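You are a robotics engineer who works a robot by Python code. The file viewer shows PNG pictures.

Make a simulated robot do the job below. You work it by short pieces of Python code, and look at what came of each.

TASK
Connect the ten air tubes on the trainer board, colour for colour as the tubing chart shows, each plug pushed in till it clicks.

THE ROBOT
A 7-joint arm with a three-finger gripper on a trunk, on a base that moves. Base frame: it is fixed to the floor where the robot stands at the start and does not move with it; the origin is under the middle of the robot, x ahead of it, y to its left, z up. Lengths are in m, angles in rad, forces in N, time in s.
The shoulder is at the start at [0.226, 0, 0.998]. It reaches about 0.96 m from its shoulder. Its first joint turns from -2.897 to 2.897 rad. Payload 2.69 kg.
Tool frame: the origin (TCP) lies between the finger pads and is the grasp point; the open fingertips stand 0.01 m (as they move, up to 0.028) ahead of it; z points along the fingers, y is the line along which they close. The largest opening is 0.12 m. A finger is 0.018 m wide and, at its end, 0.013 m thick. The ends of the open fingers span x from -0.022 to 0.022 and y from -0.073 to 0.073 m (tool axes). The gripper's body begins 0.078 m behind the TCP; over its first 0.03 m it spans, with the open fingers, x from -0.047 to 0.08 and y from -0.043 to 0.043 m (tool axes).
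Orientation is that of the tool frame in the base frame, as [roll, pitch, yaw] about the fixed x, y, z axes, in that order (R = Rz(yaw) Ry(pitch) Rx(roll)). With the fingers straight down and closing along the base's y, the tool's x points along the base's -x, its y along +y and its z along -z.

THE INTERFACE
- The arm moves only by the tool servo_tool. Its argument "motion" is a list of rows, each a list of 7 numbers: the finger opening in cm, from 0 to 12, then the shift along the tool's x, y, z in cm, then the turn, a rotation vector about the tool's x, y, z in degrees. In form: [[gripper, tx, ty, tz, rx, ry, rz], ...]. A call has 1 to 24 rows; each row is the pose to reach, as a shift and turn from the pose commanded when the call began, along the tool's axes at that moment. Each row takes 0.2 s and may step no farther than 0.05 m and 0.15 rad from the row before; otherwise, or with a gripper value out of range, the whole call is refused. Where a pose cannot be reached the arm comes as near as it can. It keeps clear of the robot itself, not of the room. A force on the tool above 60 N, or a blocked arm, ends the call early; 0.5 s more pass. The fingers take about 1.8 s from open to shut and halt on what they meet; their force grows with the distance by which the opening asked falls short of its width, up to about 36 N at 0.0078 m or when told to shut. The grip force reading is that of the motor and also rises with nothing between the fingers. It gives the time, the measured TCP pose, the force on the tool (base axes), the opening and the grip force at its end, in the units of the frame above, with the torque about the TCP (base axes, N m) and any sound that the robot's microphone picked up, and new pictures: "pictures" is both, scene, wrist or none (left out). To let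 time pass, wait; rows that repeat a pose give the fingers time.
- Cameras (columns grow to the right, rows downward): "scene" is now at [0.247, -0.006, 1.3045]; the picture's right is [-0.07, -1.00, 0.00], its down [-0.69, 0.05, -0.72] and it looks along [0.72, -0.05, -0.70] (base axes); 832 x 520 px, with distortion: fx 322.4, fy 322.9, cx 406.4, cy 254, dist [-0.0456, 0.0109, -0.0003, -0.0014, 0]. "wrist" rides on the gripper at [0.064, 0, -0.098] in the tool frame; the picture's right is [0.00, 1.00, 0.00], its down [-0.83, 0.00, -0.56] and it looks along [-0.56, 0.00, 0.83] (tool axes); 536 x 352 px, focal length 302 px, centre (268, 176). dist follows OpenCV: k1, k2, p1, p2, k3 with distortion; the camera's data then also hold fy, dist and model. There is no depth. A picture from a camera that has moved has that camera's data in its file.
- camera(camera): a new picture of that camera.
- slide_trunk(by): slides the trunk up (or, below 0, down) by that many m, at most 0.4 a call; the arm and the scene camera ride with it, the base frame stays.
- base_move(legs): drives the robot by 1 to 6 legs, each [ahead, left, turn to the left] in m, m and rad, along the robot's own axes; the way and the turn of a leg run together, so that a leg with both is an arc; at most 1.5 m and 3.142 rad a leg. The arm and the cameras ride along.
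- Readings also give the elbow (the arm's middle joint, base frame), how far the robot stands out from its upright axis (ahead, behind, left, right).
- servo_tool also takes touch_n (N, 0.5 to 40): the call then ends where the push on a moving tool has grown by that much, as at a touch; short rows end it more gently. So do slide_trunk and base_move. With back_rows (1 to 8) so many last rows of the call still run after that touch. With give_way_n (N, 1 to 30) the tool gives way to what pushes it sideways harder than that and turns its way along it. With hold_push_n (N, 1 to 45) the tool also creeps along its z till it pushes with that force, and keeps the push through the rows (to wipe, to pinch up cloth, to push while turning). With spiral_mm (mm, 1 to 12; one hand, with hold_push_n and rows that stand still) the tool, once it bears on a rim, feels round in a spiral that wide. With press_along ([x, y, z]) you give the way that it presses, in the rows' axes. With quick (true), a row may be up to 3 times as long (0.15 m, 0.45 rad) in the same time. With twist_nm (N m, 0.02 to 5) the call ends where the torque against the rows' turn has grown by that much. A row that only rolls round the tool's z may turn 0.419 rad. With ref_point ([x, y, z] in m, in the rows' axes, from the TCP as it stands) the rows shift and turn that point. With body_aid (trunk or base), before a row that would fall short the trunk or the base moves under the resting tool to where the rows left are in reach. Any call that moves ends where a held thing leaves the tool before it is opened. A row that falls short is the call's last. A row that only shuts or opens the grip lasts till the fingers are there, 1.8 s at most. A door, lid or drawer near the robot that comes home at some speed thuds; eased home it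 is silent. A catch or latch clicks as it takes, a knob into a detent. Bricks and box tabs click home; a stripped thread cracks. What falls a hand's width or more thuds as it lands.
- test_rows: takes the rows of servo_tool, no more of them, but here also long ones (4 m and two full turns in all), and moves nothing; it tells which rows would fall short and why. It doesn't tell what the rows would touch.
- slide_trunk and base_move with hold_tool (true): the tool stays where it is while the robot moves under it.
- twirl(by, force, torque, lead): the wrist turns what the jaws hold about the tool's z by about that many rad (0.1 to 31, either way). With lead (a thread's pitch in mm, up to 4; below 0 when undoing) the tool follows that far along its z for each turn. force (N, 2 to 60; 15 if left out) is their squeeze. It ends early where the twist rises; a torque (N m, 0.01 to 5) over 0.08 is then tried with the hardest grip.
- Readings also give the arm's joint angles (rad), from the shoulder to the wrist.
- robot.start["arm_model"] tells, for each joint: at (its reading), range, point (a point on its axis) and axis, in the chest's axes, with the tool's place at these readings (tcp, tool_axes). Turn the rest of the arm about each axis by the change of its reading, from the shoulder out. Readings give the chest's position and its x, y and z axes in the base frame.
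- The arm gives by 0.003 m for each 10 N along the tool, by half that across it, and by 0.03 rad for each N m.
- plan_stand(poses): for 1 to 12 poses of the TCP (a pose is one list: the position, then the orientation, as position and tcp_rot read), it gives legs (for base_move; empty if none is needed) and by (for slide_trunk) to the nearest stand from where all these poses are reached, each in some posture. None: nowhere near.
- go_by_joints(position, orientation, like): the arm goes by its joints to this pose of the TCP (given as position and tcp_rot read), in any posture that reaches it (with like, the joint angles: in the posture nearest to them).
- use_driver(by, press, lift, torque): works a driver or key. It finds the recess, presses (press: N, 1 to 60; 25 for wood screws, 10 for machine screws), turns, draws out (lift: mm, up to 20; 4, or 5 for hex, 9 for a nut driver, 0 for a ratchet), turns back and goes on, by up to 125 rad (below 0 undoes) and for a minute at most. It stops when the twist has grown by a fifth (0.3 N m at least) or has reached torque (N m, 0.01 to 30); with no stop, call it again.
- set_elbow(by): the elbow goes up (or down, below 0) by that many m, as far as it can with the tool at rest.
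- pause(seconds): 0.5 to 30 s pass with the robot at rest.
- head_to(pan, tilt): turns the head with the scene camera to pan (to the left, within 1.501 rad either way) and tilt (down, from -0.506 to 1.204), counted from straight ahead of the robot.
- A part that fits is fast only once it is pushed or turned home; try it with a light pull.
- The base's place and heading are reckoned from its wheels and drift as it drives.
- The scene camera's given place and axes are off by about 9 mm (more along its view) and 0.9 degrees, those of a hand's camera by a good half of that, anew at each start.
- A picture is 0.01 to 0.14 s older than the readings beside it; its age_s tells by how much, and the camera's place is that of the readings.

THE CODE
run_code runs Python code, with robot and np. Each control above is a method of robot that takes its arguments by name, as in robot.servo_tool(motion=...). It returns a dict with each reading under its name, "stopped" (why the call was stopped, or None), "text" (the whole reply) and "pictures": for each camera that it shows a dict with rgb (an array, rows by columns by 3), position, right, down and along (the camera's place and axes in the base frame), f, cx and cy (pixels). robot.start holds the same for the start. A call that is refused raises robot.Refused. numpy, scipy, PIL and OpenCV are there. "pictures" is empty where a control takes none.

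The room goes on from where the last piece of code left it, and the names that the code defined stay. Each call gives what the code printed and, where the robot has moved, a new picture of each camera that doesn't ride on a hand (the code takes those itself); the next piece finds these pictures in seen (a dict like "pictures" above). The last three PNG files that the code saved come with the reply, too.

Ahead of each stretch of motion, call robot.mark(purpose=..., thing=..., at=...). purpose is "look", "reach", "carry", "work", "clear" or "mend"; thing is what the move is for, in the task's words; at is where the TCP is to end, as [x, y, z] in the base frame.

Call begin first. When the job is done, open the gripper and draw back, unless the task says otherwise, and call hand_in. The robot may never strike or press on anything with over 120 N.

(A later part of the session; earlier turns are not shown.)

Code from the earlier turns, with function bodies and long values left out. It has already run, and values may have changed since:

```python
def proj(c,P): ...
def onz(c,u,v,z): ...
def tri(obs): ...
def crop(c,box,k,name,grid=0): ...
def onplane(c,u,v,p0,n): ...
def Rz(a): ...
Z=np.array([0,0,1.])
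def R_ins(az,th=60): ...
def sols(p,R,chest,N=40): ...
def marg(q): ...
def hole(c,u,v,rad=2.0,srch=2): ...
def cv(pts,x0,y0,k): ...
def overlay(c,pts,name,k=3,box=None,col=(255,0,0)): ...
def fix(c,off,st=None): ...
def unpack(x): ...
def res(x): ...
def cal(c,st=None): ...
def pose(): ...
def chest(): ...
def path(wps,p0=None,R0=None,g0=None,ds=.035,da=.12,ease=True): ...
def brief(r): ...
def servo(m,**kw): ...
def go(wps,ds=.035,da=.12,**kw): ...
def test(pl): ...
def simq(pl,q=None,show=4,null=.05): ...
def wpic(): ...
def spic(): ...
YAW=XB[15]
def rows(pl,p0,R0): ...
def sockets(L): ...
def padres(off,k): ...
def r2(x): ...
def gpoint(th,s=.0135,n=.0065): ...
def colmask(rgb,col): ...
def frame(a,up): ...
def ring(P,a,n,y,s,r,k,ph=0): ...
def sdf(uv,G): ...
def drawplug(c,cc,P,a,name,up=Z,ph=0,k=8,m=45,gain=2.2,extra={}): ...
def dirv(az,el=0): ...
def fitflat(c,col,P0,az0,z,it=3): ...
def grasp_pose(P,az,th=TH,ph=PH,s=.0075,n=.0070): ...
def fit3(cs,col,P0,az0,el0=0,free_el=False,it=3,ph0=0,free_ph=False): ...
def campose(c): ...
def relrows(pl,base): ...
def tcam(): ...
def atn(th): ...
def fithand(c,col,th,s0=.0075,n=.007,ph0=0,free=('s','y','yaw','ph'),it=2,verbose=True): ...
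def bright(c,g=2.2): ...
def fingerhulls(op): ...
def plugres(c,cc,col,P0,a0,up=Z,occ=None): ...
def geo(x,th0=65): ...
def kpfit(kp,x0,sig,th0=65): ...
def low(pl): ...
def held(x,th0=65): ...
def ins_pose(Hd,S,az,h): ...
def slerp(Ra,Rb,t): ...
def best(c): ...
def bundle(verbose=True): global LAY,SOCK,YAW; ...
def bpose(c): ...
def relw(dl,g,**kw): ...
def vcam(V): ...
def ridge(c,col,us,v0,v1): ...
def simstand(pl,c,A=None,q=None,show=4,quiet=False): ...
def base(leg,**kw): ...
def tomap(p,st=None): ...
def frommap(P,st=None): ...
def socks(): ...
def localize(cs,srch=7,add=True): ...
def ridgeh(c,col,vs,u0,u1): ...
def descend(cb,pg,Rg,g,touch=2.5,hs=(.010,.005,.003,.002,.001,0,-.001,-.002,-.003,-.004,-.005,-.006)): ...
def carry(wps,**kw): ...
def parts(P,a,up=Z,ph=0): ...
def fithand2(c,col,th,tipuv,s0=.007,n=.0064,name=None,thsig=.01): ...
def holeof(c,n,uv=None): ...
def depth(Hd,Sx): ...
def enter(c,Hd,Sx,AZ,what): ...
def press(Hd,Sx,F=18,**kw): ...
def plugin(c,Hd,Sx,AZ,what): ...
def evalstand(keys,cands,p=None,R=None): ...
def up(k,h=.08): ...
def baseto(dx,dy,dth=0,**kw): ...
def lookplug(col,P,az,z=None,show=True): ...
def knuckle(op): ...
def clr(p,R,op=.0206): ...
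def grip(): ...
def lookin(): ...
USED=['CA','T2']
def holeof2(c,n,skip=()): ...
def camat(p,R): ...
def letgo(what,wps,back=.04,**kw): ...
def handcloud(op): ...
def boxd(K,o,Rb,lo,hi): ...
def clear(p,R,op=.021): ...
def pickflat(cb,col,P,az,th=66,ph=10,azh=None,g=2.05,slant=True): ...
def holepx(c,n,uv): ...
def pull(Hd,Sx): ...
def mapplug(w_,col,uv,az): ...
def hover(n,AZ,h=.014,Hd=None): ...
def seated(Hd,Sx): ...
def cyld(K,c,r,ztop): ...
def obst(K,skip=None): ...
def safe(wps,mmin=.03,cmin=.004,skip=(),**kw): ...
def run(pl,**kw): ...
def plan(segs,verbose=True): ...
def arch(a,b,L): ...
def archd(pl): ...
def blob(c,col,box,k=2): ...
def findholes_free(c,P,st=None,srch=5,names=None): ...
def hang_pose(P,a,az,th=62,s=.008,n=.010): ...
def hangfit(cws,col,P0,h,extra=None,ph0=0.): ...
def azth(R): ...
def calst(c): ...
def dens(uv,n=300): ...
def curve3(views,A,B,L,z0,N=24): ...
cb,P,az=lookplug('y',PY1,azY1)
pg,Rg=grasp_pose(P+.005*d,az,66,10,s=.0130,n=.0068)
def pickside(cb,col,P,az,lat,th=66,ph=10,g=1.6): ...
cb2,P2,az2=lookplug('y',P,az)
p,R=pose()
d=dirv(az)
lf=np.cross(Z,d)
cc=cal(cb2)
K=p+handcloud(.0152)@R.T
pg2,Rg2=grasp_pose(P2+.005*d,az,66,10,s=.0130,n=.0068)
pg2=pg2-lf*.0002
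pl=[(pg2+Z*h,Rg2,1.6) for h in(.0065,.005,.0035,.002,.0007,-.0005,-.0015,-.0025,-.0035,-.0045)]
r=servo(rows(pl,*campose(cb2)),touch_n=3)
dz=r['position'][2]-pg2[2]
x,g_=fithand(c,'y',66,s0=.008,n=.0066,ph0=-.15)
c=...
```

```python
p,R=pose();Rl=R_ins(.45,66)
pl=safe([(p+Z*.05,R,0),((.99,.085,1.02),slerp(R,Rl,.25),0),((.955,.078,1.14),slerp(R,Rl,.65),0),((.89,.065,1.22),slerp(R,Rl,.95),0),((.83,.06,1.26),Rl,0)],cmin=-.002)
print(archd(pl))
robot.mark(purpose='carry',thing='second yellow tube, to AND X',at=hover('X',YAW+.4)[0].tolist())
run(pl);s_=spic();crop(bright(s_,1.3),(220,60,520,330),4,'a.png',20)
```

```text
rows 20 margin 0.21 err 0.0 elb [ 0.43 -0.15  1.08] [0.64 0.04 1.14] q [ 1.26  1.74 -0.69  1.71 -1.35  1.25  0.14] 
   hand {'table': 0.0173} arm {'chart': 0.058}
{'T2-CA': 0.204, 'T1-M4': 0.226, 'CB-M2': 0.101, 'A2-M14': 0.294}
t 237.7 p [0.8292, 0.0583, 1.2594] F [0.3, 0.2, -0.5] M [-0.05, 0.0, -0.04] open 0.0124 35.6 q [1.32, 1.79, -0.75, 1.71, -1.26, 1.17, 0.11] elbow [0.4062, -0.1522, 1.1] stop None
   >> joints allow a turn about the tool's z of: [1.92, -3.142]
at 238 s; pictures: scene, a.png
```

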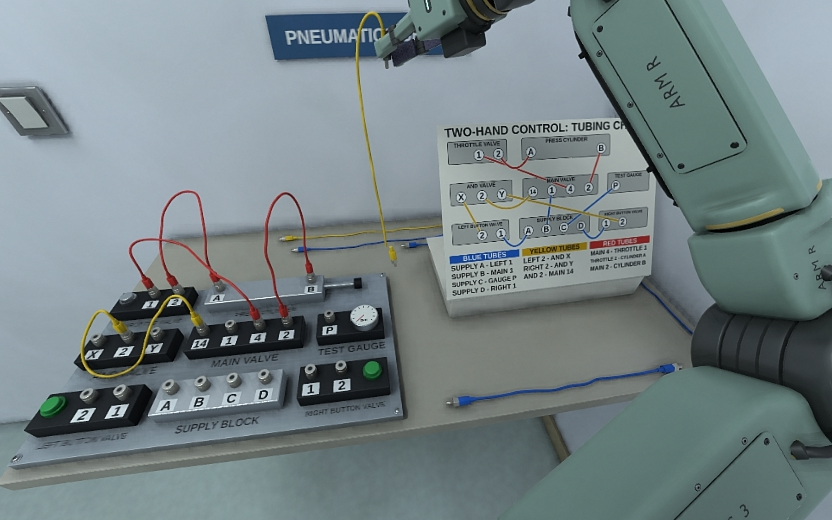

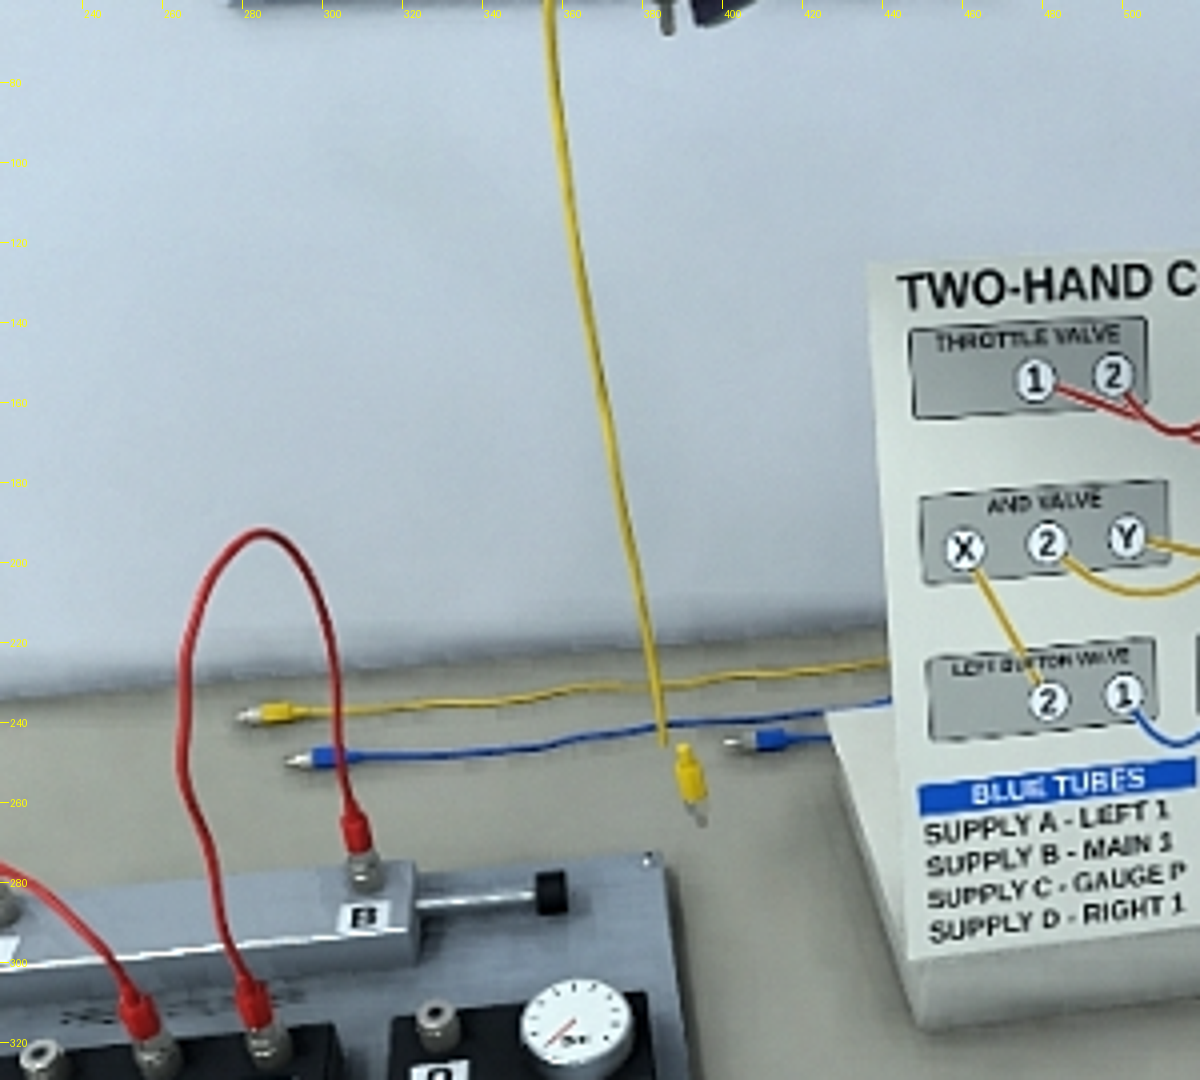

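```python
robot.mark(purpose='carry',thing='second yellow tube, to AND X',at=hover('X',YAW+.45)[0].tolist())
r=baseto(-.21,0.01)
s_=spic();localize([s_])
AZ=YAW+.45;p1,R1=hover('X',AZ,h=.012);p,R=pose()
off=np.array([-.028,-.014,0])
wps=[((.54,.25,1.25),R,0),((.47,.46,1.19),R,0),((.48,.535,1.07),R,0),((.56,.555,.995),R1,0),((.66,.56,.955),R1,0),(p1+off,R1,0)]
print(p1)
plan([('arm',[w[:2] for w in wps]+[(p1,R1),(p1-Z*.023,R1)])])
```

```text
t 239.6 p [0.6166, 0.0693, 1.259] F [-0.3, -0.4, -1.4] M [-0.03, 0.02, 0.03] open 0.0124 35.9 q [1.32, 1.79, -0.75, 1.72, -1.26, 1.17, 0.11] elbow [0.1968, -0.1427, 1.1005] stop None
[-0.1163, 0.2109, -0.073] [0.0082, 0.202, 0.9967]
stand 7 [-0.0004  0.0069  0.007 ] n [['A', 'B', 'C', 'D', 'R1', 'R2', 'X']] rms 0.06 max 0.1
[0.7477 0.5765 0.9259]
  arm m 0.0 j 2 E 0.0002 q [ 0.17  1.67 -1.65  1.68 -2.62  1.05  1.52] elb [0.46 0.14 1.03] zmin 1.03 hand {'blocks': 0.008, 'sock': 0.005, 'plugs': 0.008} arm {}
at 240 s; pictures: scene
```

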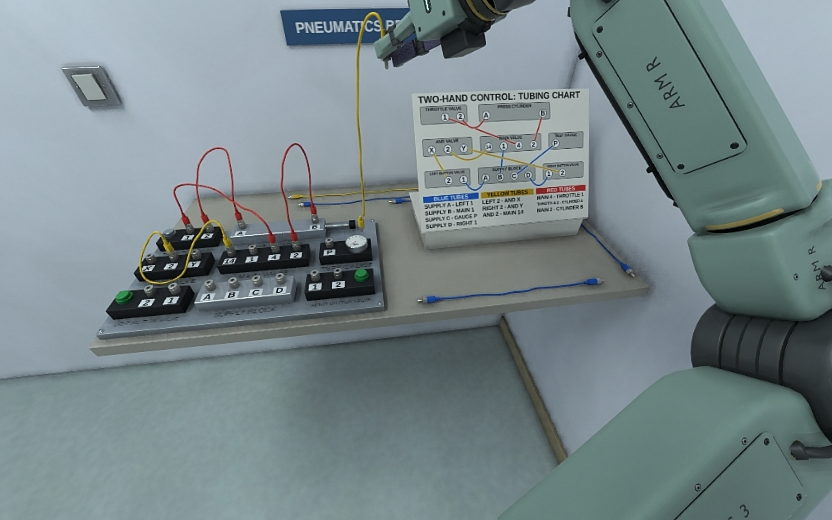

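```python
pl=safe(wps,mmin=-.001,skip=['X'],ds=.04);r=test(pl)
if 'short' not in r['text'].split('\n')[0] or 'No row' in r['text'] or 'no row' in r['text']:
    run(pl);c=lookin();s_=spic();crop(bright(s_,1.3),(40,170,300,450),4,'c.png',20)
```

```text
rows 24 margin 0.0 err 0.0002 elb [ 0.19 -0.14  1.05] [0.46 0.12 1.22] q [ 0.22  1.71 -1.62  1.8  -2.59  1.12  1.53] 
   hand {'blocks': 0.031, 'sock': 0.027, 'plugs': 0.0139} arm {}
every row is in reach
t 249.4 p [0.719, 0.562, 0.927] F [-0.1, 0.0, -0.1] M [-0.04, 0.03, 0.01] open 0.0124 36.1 q [0.23, 1.7, -1.61, 1.8, -2.6, 1.12, 1.53] elbow [0.4573, 0.1262, 1.0439] stop None
   >> joints allow a turn about the tool's z of: [1.92, -4.887]
at 250 s; pictures: scene, a.png, b.png, c.png
```

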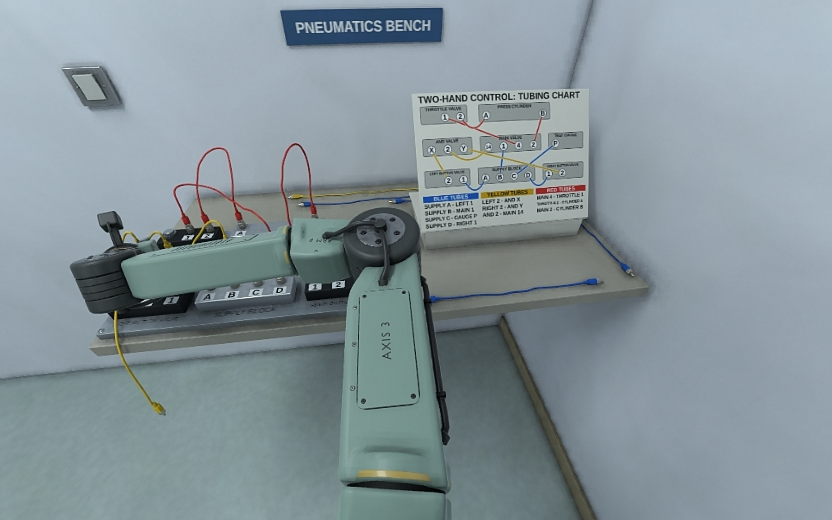

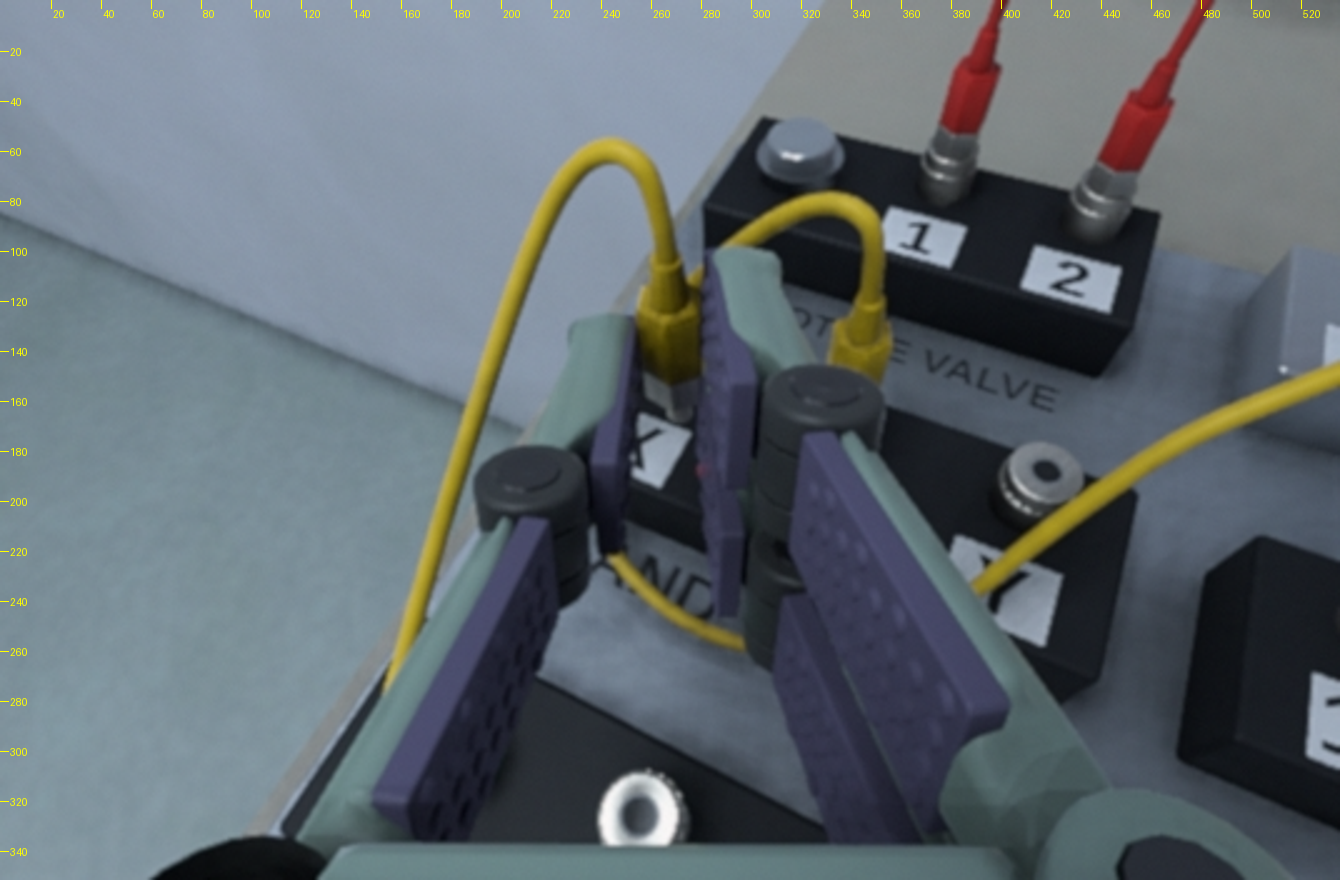

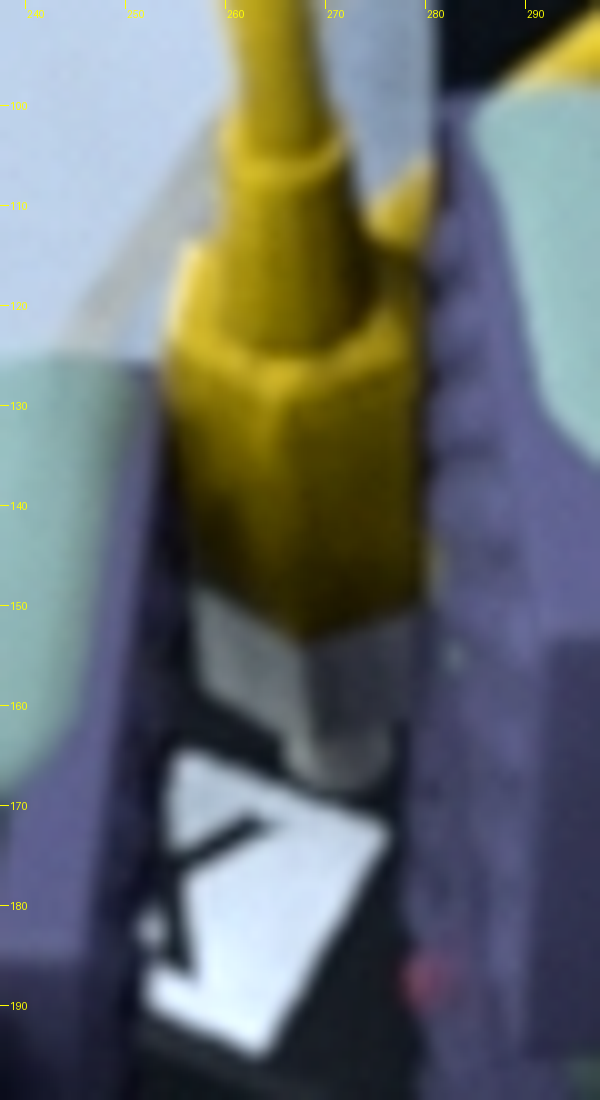

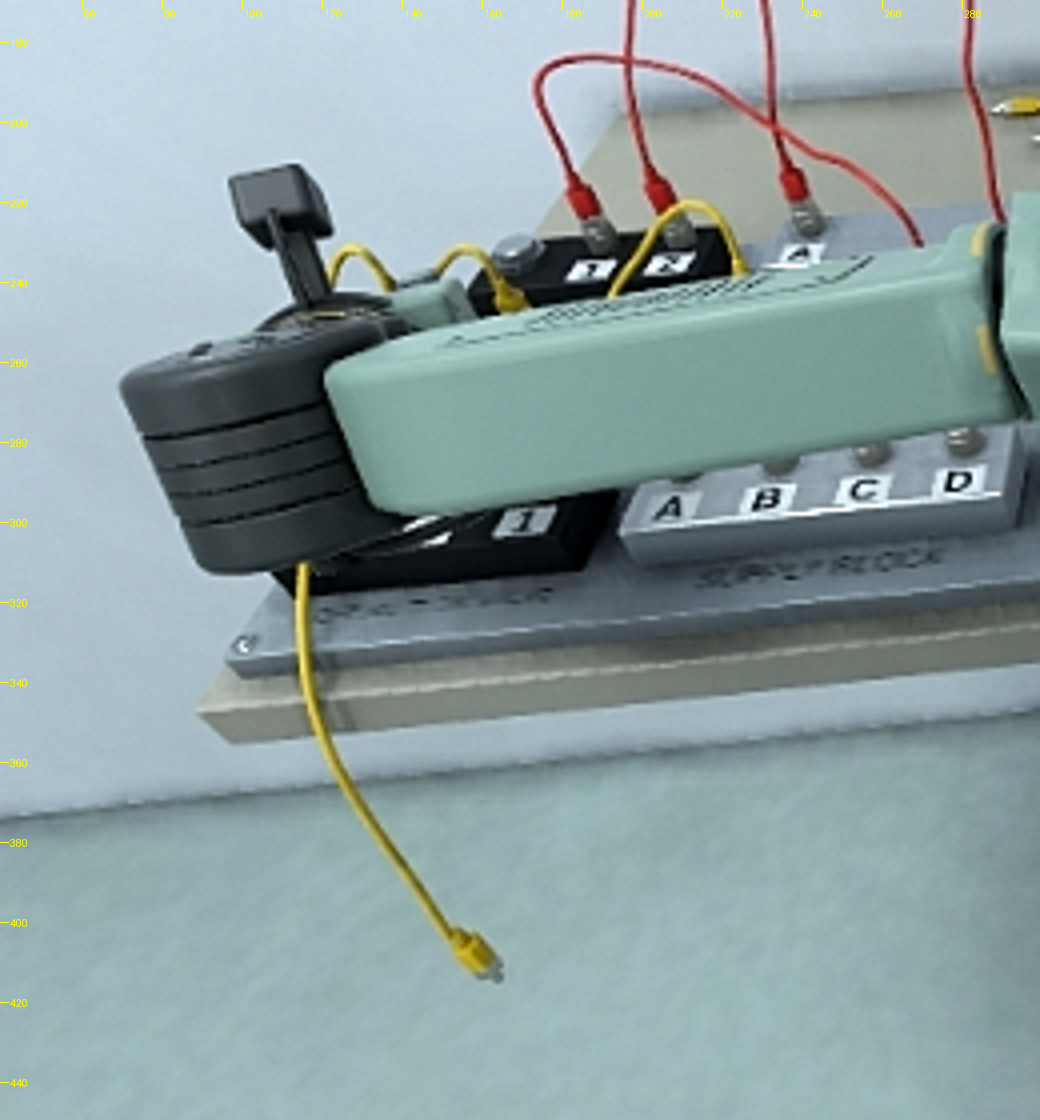

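```python
Hd=fithand2(c,'y',66,(271,168.5),n=.006);Sx=holeof2(c,'X',skip=['X'])
p1,R1=ins_pose(Hd,Sx,AZ,.011)
robot.mark(purpose='carry',thing='second yellow tube, to AND X',at=p1.tolist())
run(safe([(p1,R1,0)],skip=['X'],ds=.011),touch_n=4);c=lookin()
```

```text
{'s': 7.3, 'y': -0.05, 'yaw': 3.6, 'ph': -26.12, 'n': 6.0, 'th': 67.04} tipres [ 0.1 -0.2]
from ['Y'] max res 0.0 hole px [268.2 136. ] d [ 0.0014 -0.001   0.0003]
rows 5 margin 0.25 err 0.0 elb [0.46 0.13 1.04] [0.46 0.14 1.04] q [ 0.17  1.68 -1.63  1.68 -2.61  1.07  1.49] 
   hand {'blocks': 0.0296, 'sock': 0.0214, 'plugs': 0.0135} arm {}
t 252.1 p [0.7496, 0.5772, 0.9229] F [0.0, -0.6, 0.2] M [0.01, 0.01, -0.03] open 0.0124 35.6 q [0.16, 1.7, -1.64, 1.68, -2.6, 1.06, 1.5] elbow [0.4638, 0.1474, 1.0402] stop None
   >> joints allow a turn about the tool's z of: [1.92, -4.887]
at 252 s; pictures: scene, a.png, b.png
```

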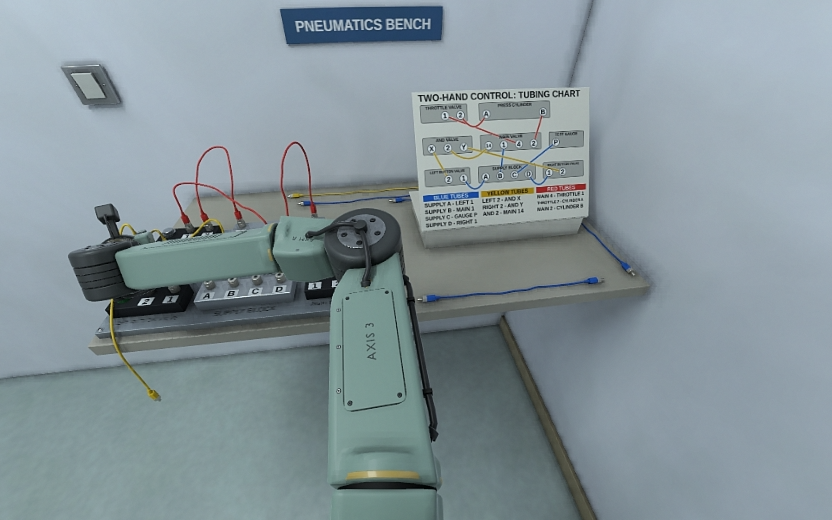

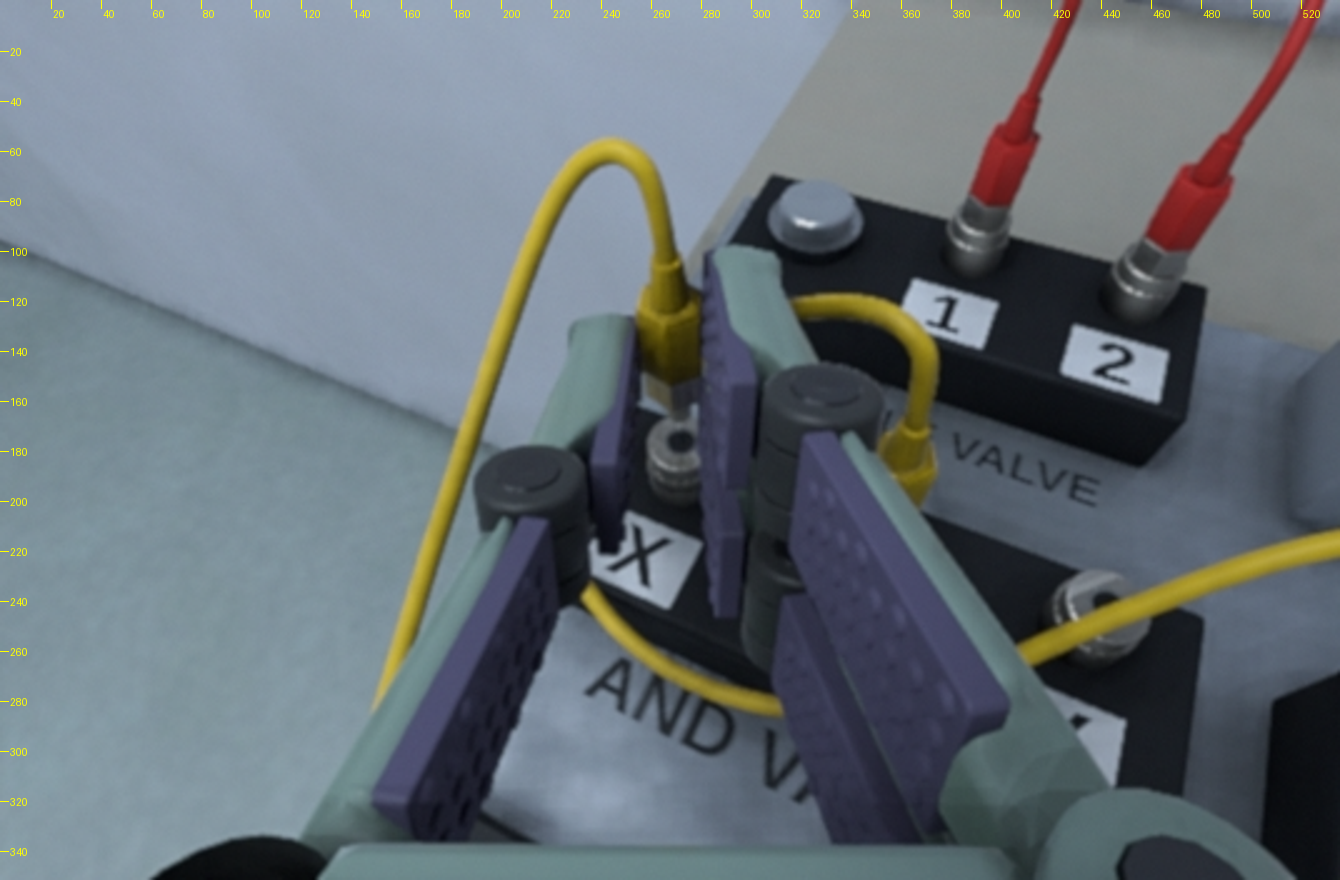

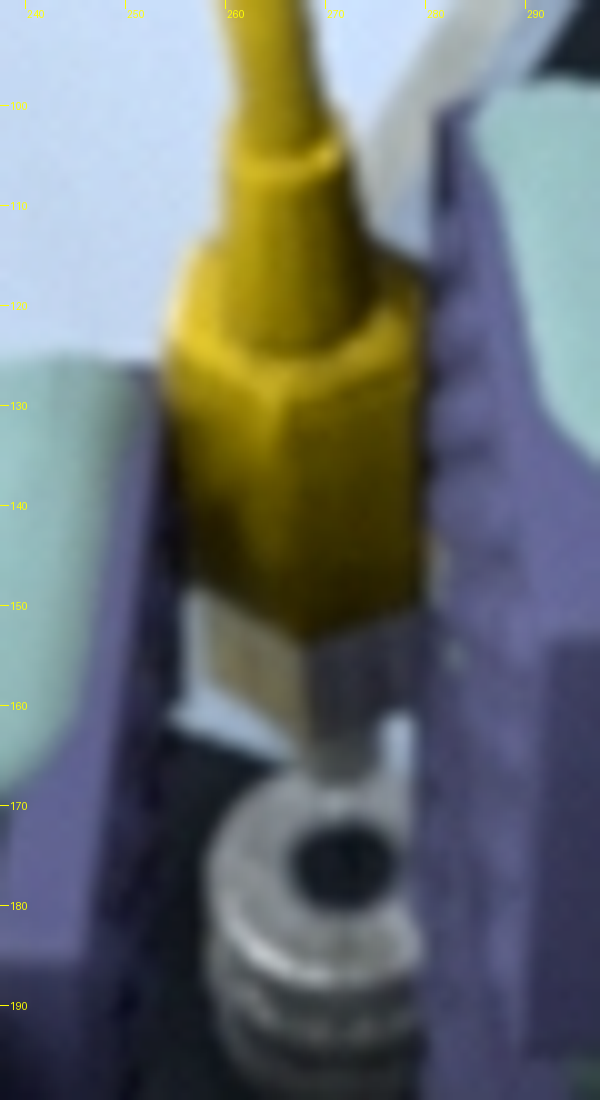

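```python
Hd=fithand2(c,'y',66,(271,168.5),n=.006);Sx=holeof(c,'X')
ok=plugin(c,Hd,Sx,AZ,'yellow plug into AND X')
print(ok and seated(Hd,Sx))
s_=spic();crop(bright(s_,1.5),(110,350,190,420),10,'b.png',10)
```

```text
{'s': 8.31, 'y': -0.11, 'yaw': 3.67, 'ph': -16.21, 'n': 6.0, 'th': 66.09} tipres [-0.  -0.1]
hole [272.1 176.3] map [269.8 178.1] d [ 0.0016 -0.0009  0.    ]
t 254.8 p [0.7481, 0.577, 0.9123] F [-0.5, 0.7, 1.7] M [0.02, 0.03, 0.01] open 0.0124 35.4 q [0.16, 1.69, -1.65, 1.68, -2.6, 1.06, 1.5] elbow [0.4637, 0.1452, 1.0334] stop stopped in row 11: the force on the tool changed by as much as was asked; the commanded pose now lies on the row's line, as far along as the tool got
   >> joints allow a turn about the tool's z of: [1.92, -4.887]
   >> stopped in row 11: the force on the tool changed by as much as was asked; the commanded pose now lies on the row's line, as far along as the tool got
tip [-0.0002 -0.0002 -0.0018]
ON THE RIM
False
at 255 s; pictures: scene, b.png
```

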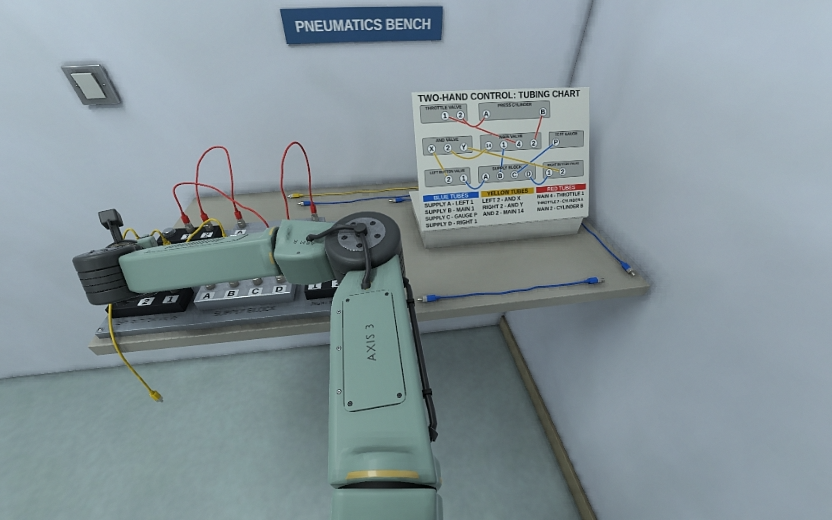

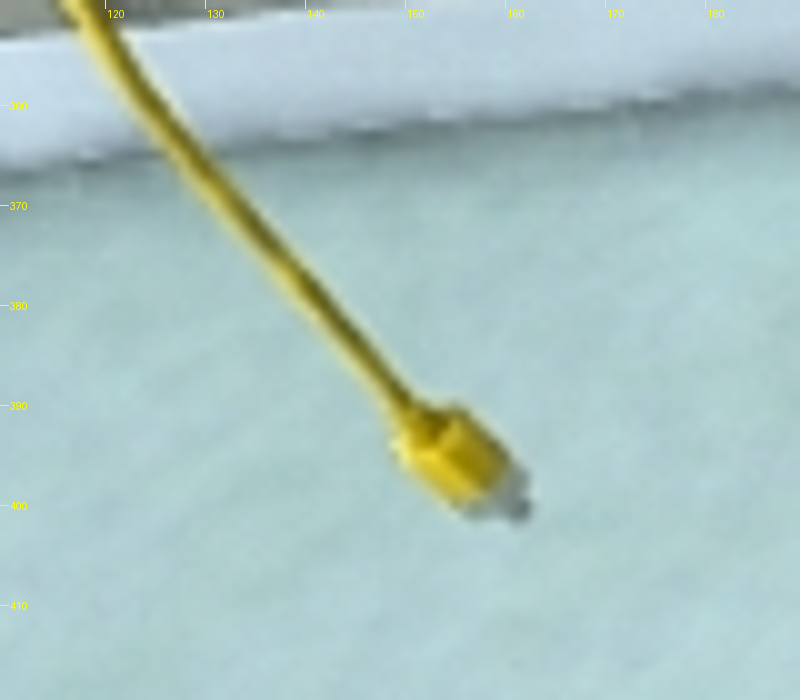

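```python
c=lookin()
cc=cal(best(c));print(proj(cc,Sx),proj(tcam(),Hd['tip']))
```

```text
[[271.0545 163.4432]] [[271.1279 165.4037]]
at 255 s; pictures: a.png, b.png
```

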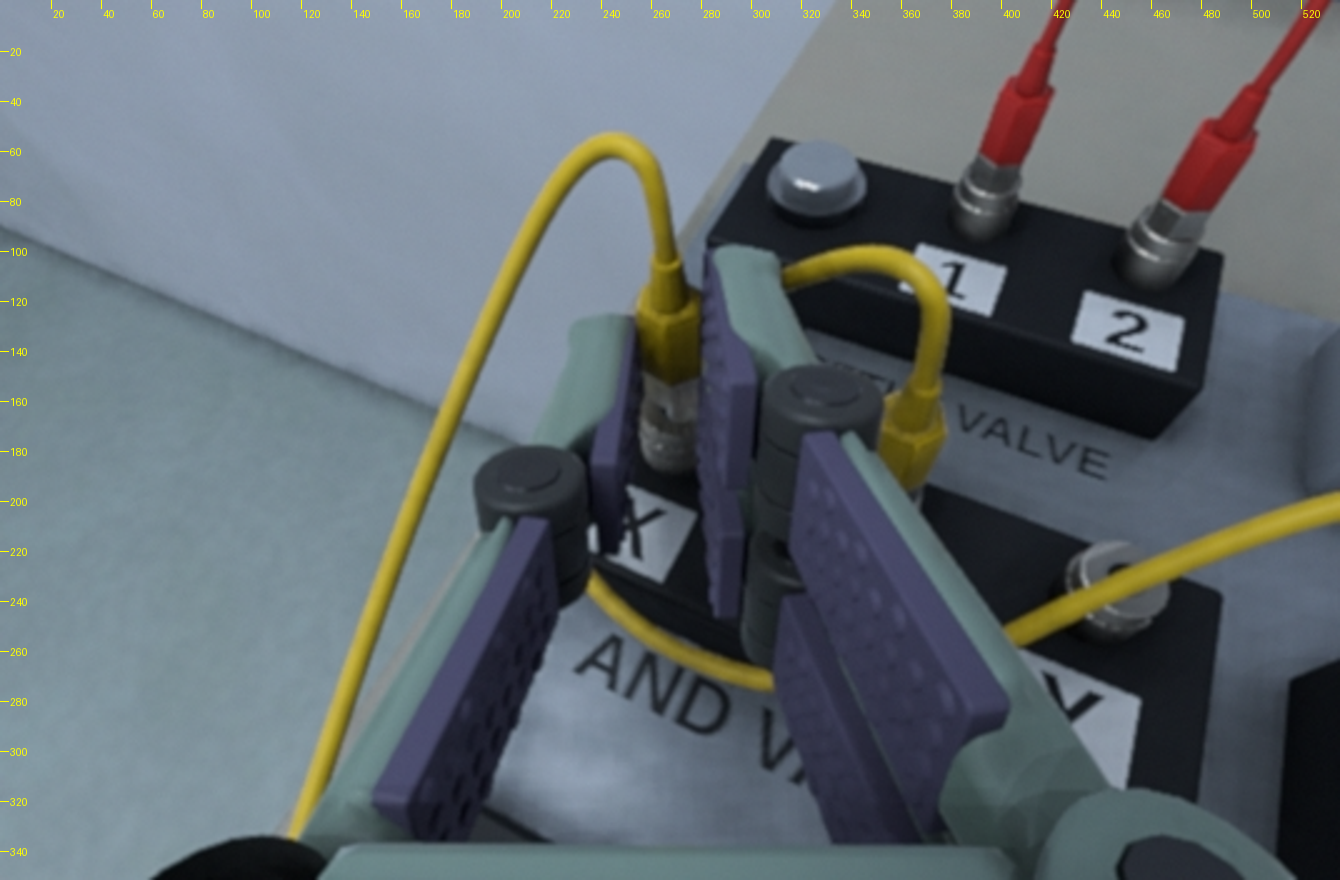

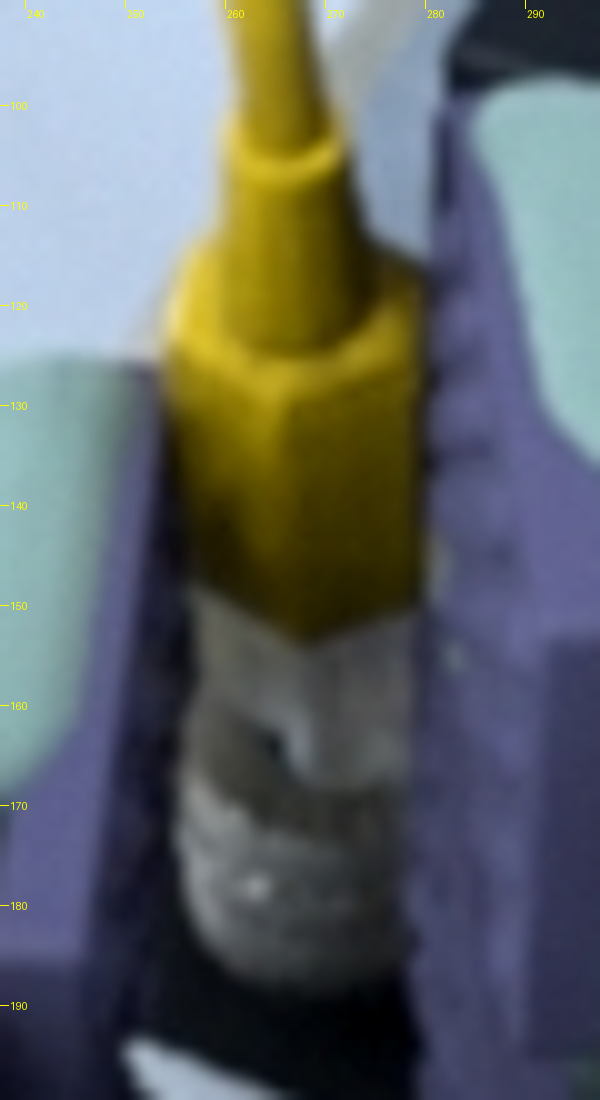

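```python
p,R=pose();sh=(dirv(AZ)*.0007+dirv(AZ+np.pi/2)*.0009)@R*100
robot.mark(purpose='work',thing='yellow plug into AND X',at=ins_pose(Hd,Sx,AZ,-.011)[0].tolist())
r=servo([[0,*sh.tolist(),0,0,0]]*6,hold_push_n=18,press_along=(R.T@-Z).tolist());print(depth(Hd,Sx))
if 'snap' in r['text'] or 'click' in r['text']: pull(Hd,Sx);print(seated(Hd,Sx))
else: c=lookin()
```

```text
t 256.4 p [0.7471, 0.5768, 0.9004] F [0.0, -1.7, 9.4] M [0.05, -0.21, -0.05] open 0.0124 36.4 q [0.16, 1.66, -1.66, 1.68, -2.65, 1.06, 1.52] elbow [0.4651, 0.146, 1.0251] stop None
   >> mean force: [-0.23, -0.77, 9.51]
   >> joints allow a turn about the tool's z of: [1.92, -5.061]
   >> heard: snap
[-0.0007 -0.0002 -0.0133]
t 257.3 p [0.7485, 0.5774, 0.9019] F [-0.5, -1.3, -7.3] M [-0.06, 0.15, -0.05] open 0.0124 36.0 q [0.16, 1.67, -1.65, 1.67, -2.61, 1.06, 1.49] elbow [0.4649, 0.147, 1.0266] stop None
   >> mean force: [-0.75, -1.0, -4.36]
   >> joints allow a turn about the tool's z of: [1.92, -5.061]
tip [-0.      0.0001 -0.0124]
seat -0.0124 pull -4.36
True
at 257 s; pictures: scene, c.png
```

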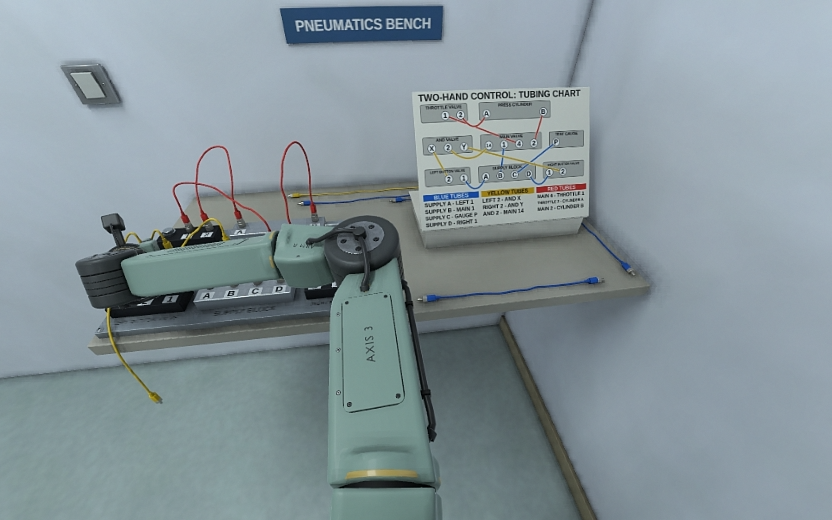

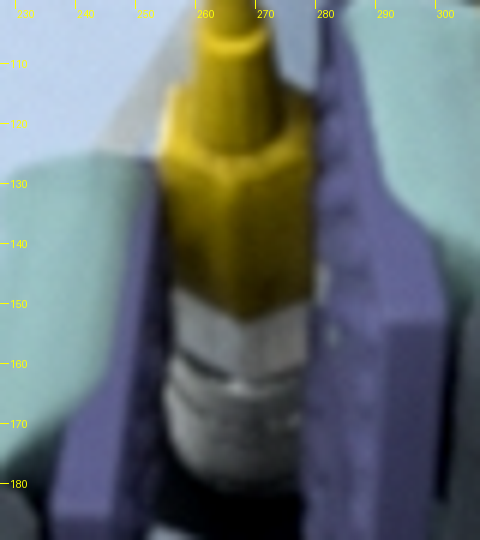

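```python
USED.append('X')
s_=spic();cs=cal(s_);crop(bright(s_,1.5),(120,360,190,420),12,'c.png',10)
Pg=onplane(cs,152.6,393.3,np.array([.567,.62,0]),dirv(YAW));print(Pg)
AZh=.25;pg,Rg=hang_pose(Pg,-Z,AZh);h=dirv(AZh);p,R=pose()
pl=letgo('yellow plug in AND X',[((.60,.535,.955),R,2.3),((.495,.565,.86),slerp(R,Rg,.8),2.4),(pg-h*.045+Z*.02,Rg,2.4)],skip=['X'])
robot.mark(purpose='reach',thing='second yellow tube, other plug (for LEFT 2)',at=pg.tolist())
run(pl);c=wpic();crop(bright(c,1.3),(0,0,536,352),2.5,'a.png',20);crop(bright(c,1.6),(225,50,305,150),10,'b.png',10)
```

```text
[0.5658 0.607  0.676 ]
rows 16 margin 0.1 err 0.0 elb [0.45 0.1  0.99] [0.47 0.27 1.07] q [-0.2   1.6  -2.12  2.05 -2.77  1.66  2.2 ] 
   hand {'button': 0.0353, 'blocks': 0.0156, 'sock': 0.011, 'plugs': 0.0085} arm {}
t 259.1 p [0.7479, 0.5781, 0.9029] F [0.1, 0.0, 0.2] M [-0.03, -0.01, 0.01] open 0.0228 0.0 q [0.16, 1.67, -1.65, 1.68, -2.63, 1.07, 1.5] elbow [0.4696, 0.1472, 1.0284] stop None
   >> joints allow a turn about the tool's z of: [1.92, -5.061]
t 262.7 p [0.4966, 0.5893, 0.699] F [0.0, 0.2, 0.0] M [-0.01, -0.02, -0.03] open 0.0233 0.0 q [-0.22, 1.63, -2.14, 2.05, -2.74, 1.65, 2.23] elbow [0.4606, 0.2758, 0.9981] stop None
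   >> joints allow a turn about the tool's z of: [0.873, -5.585]
at 263 s; pictures: scene, c.png, a.png, b.png
```

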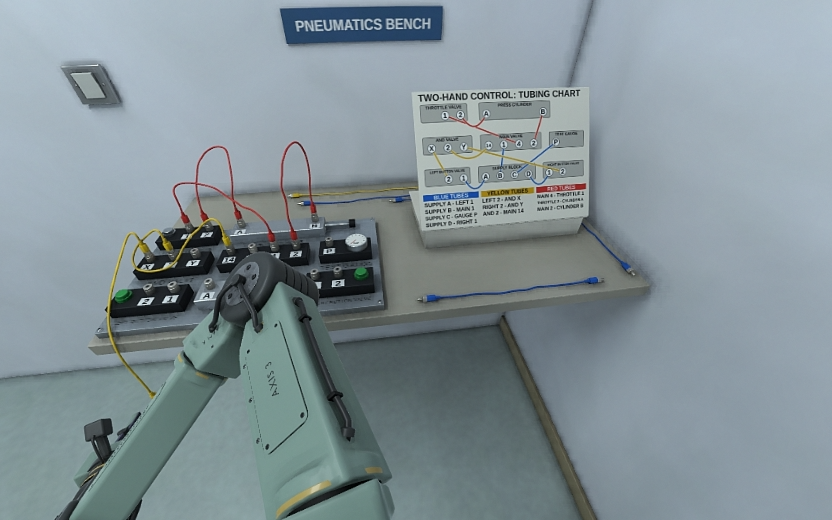

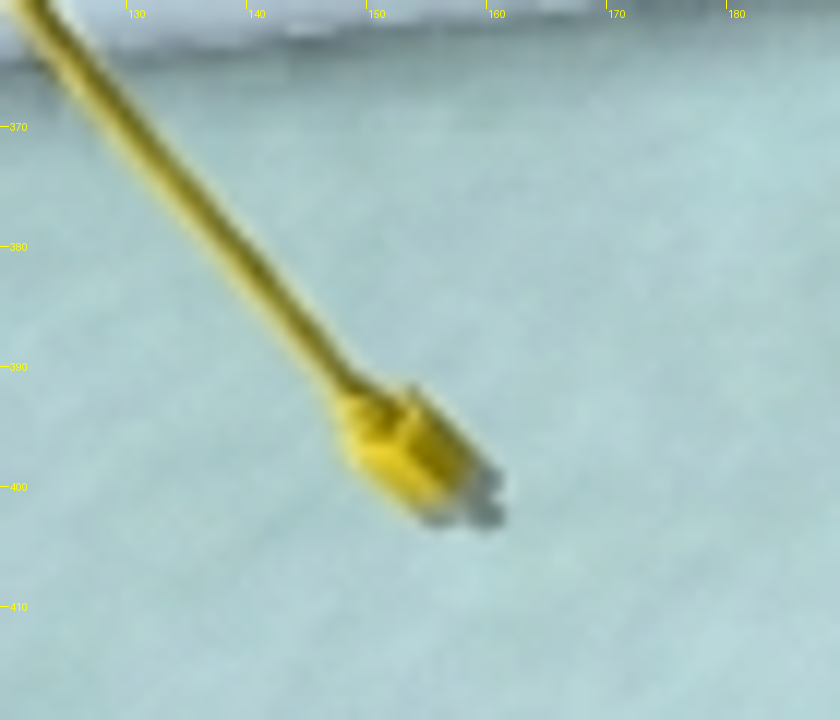

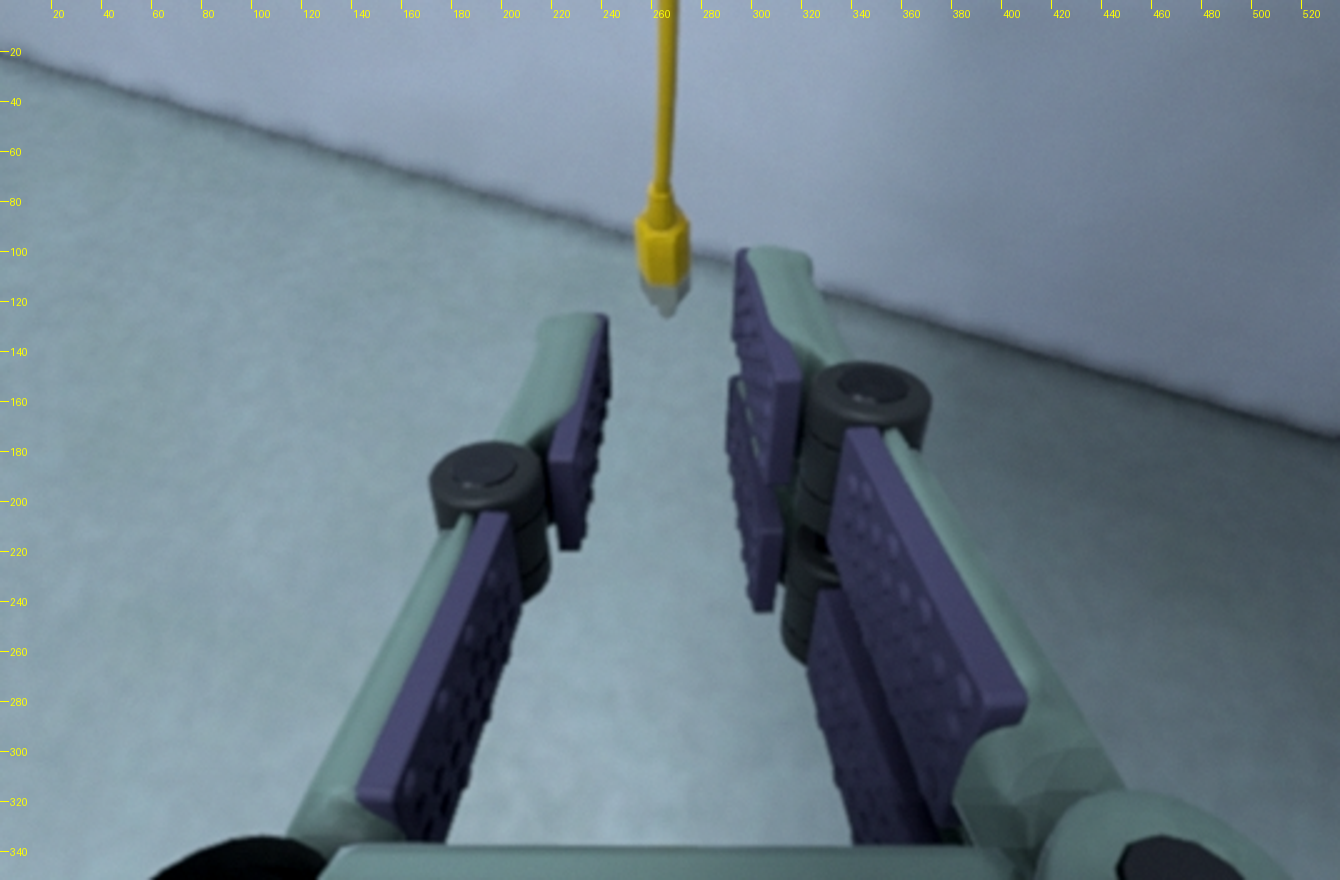

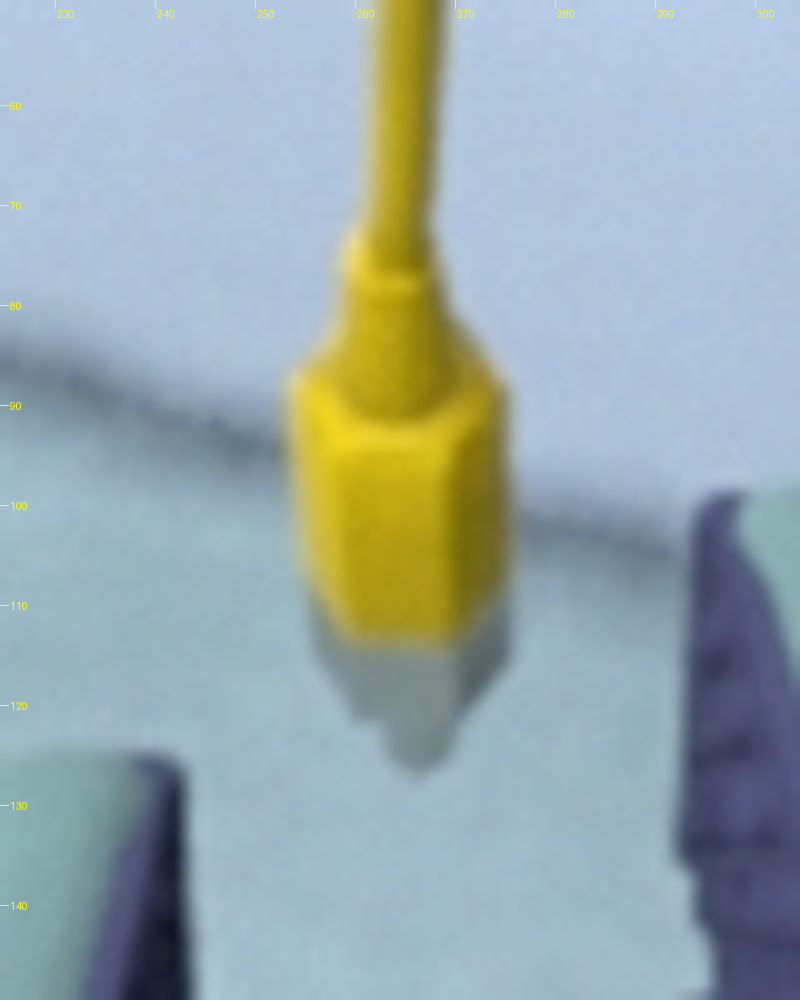

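```python
s2=spic();cs2=cal(s2);crop(bright(s2,1.5),(120,360,190,420),12,'c.png',10)
c=wpic();cw1=best(c);cc1=cal(cw1);crop(bright(c,1.6),(225,50,305,150),10,'b.png',10)
print(tri([(cs,151.3,394.6),(cc1,264.3,87)]),tri([(cs,159.8,402),(cc1,266.2,124.3)]))
```

```text
(array([0.5635, 0.6089, 0.6759]), [0.0001, 0.0001]) (array([0.5627, 0.6075, 0.6431]), [0.0005, 0.0005])
at 263 s; pictures: c.png, b.png
```

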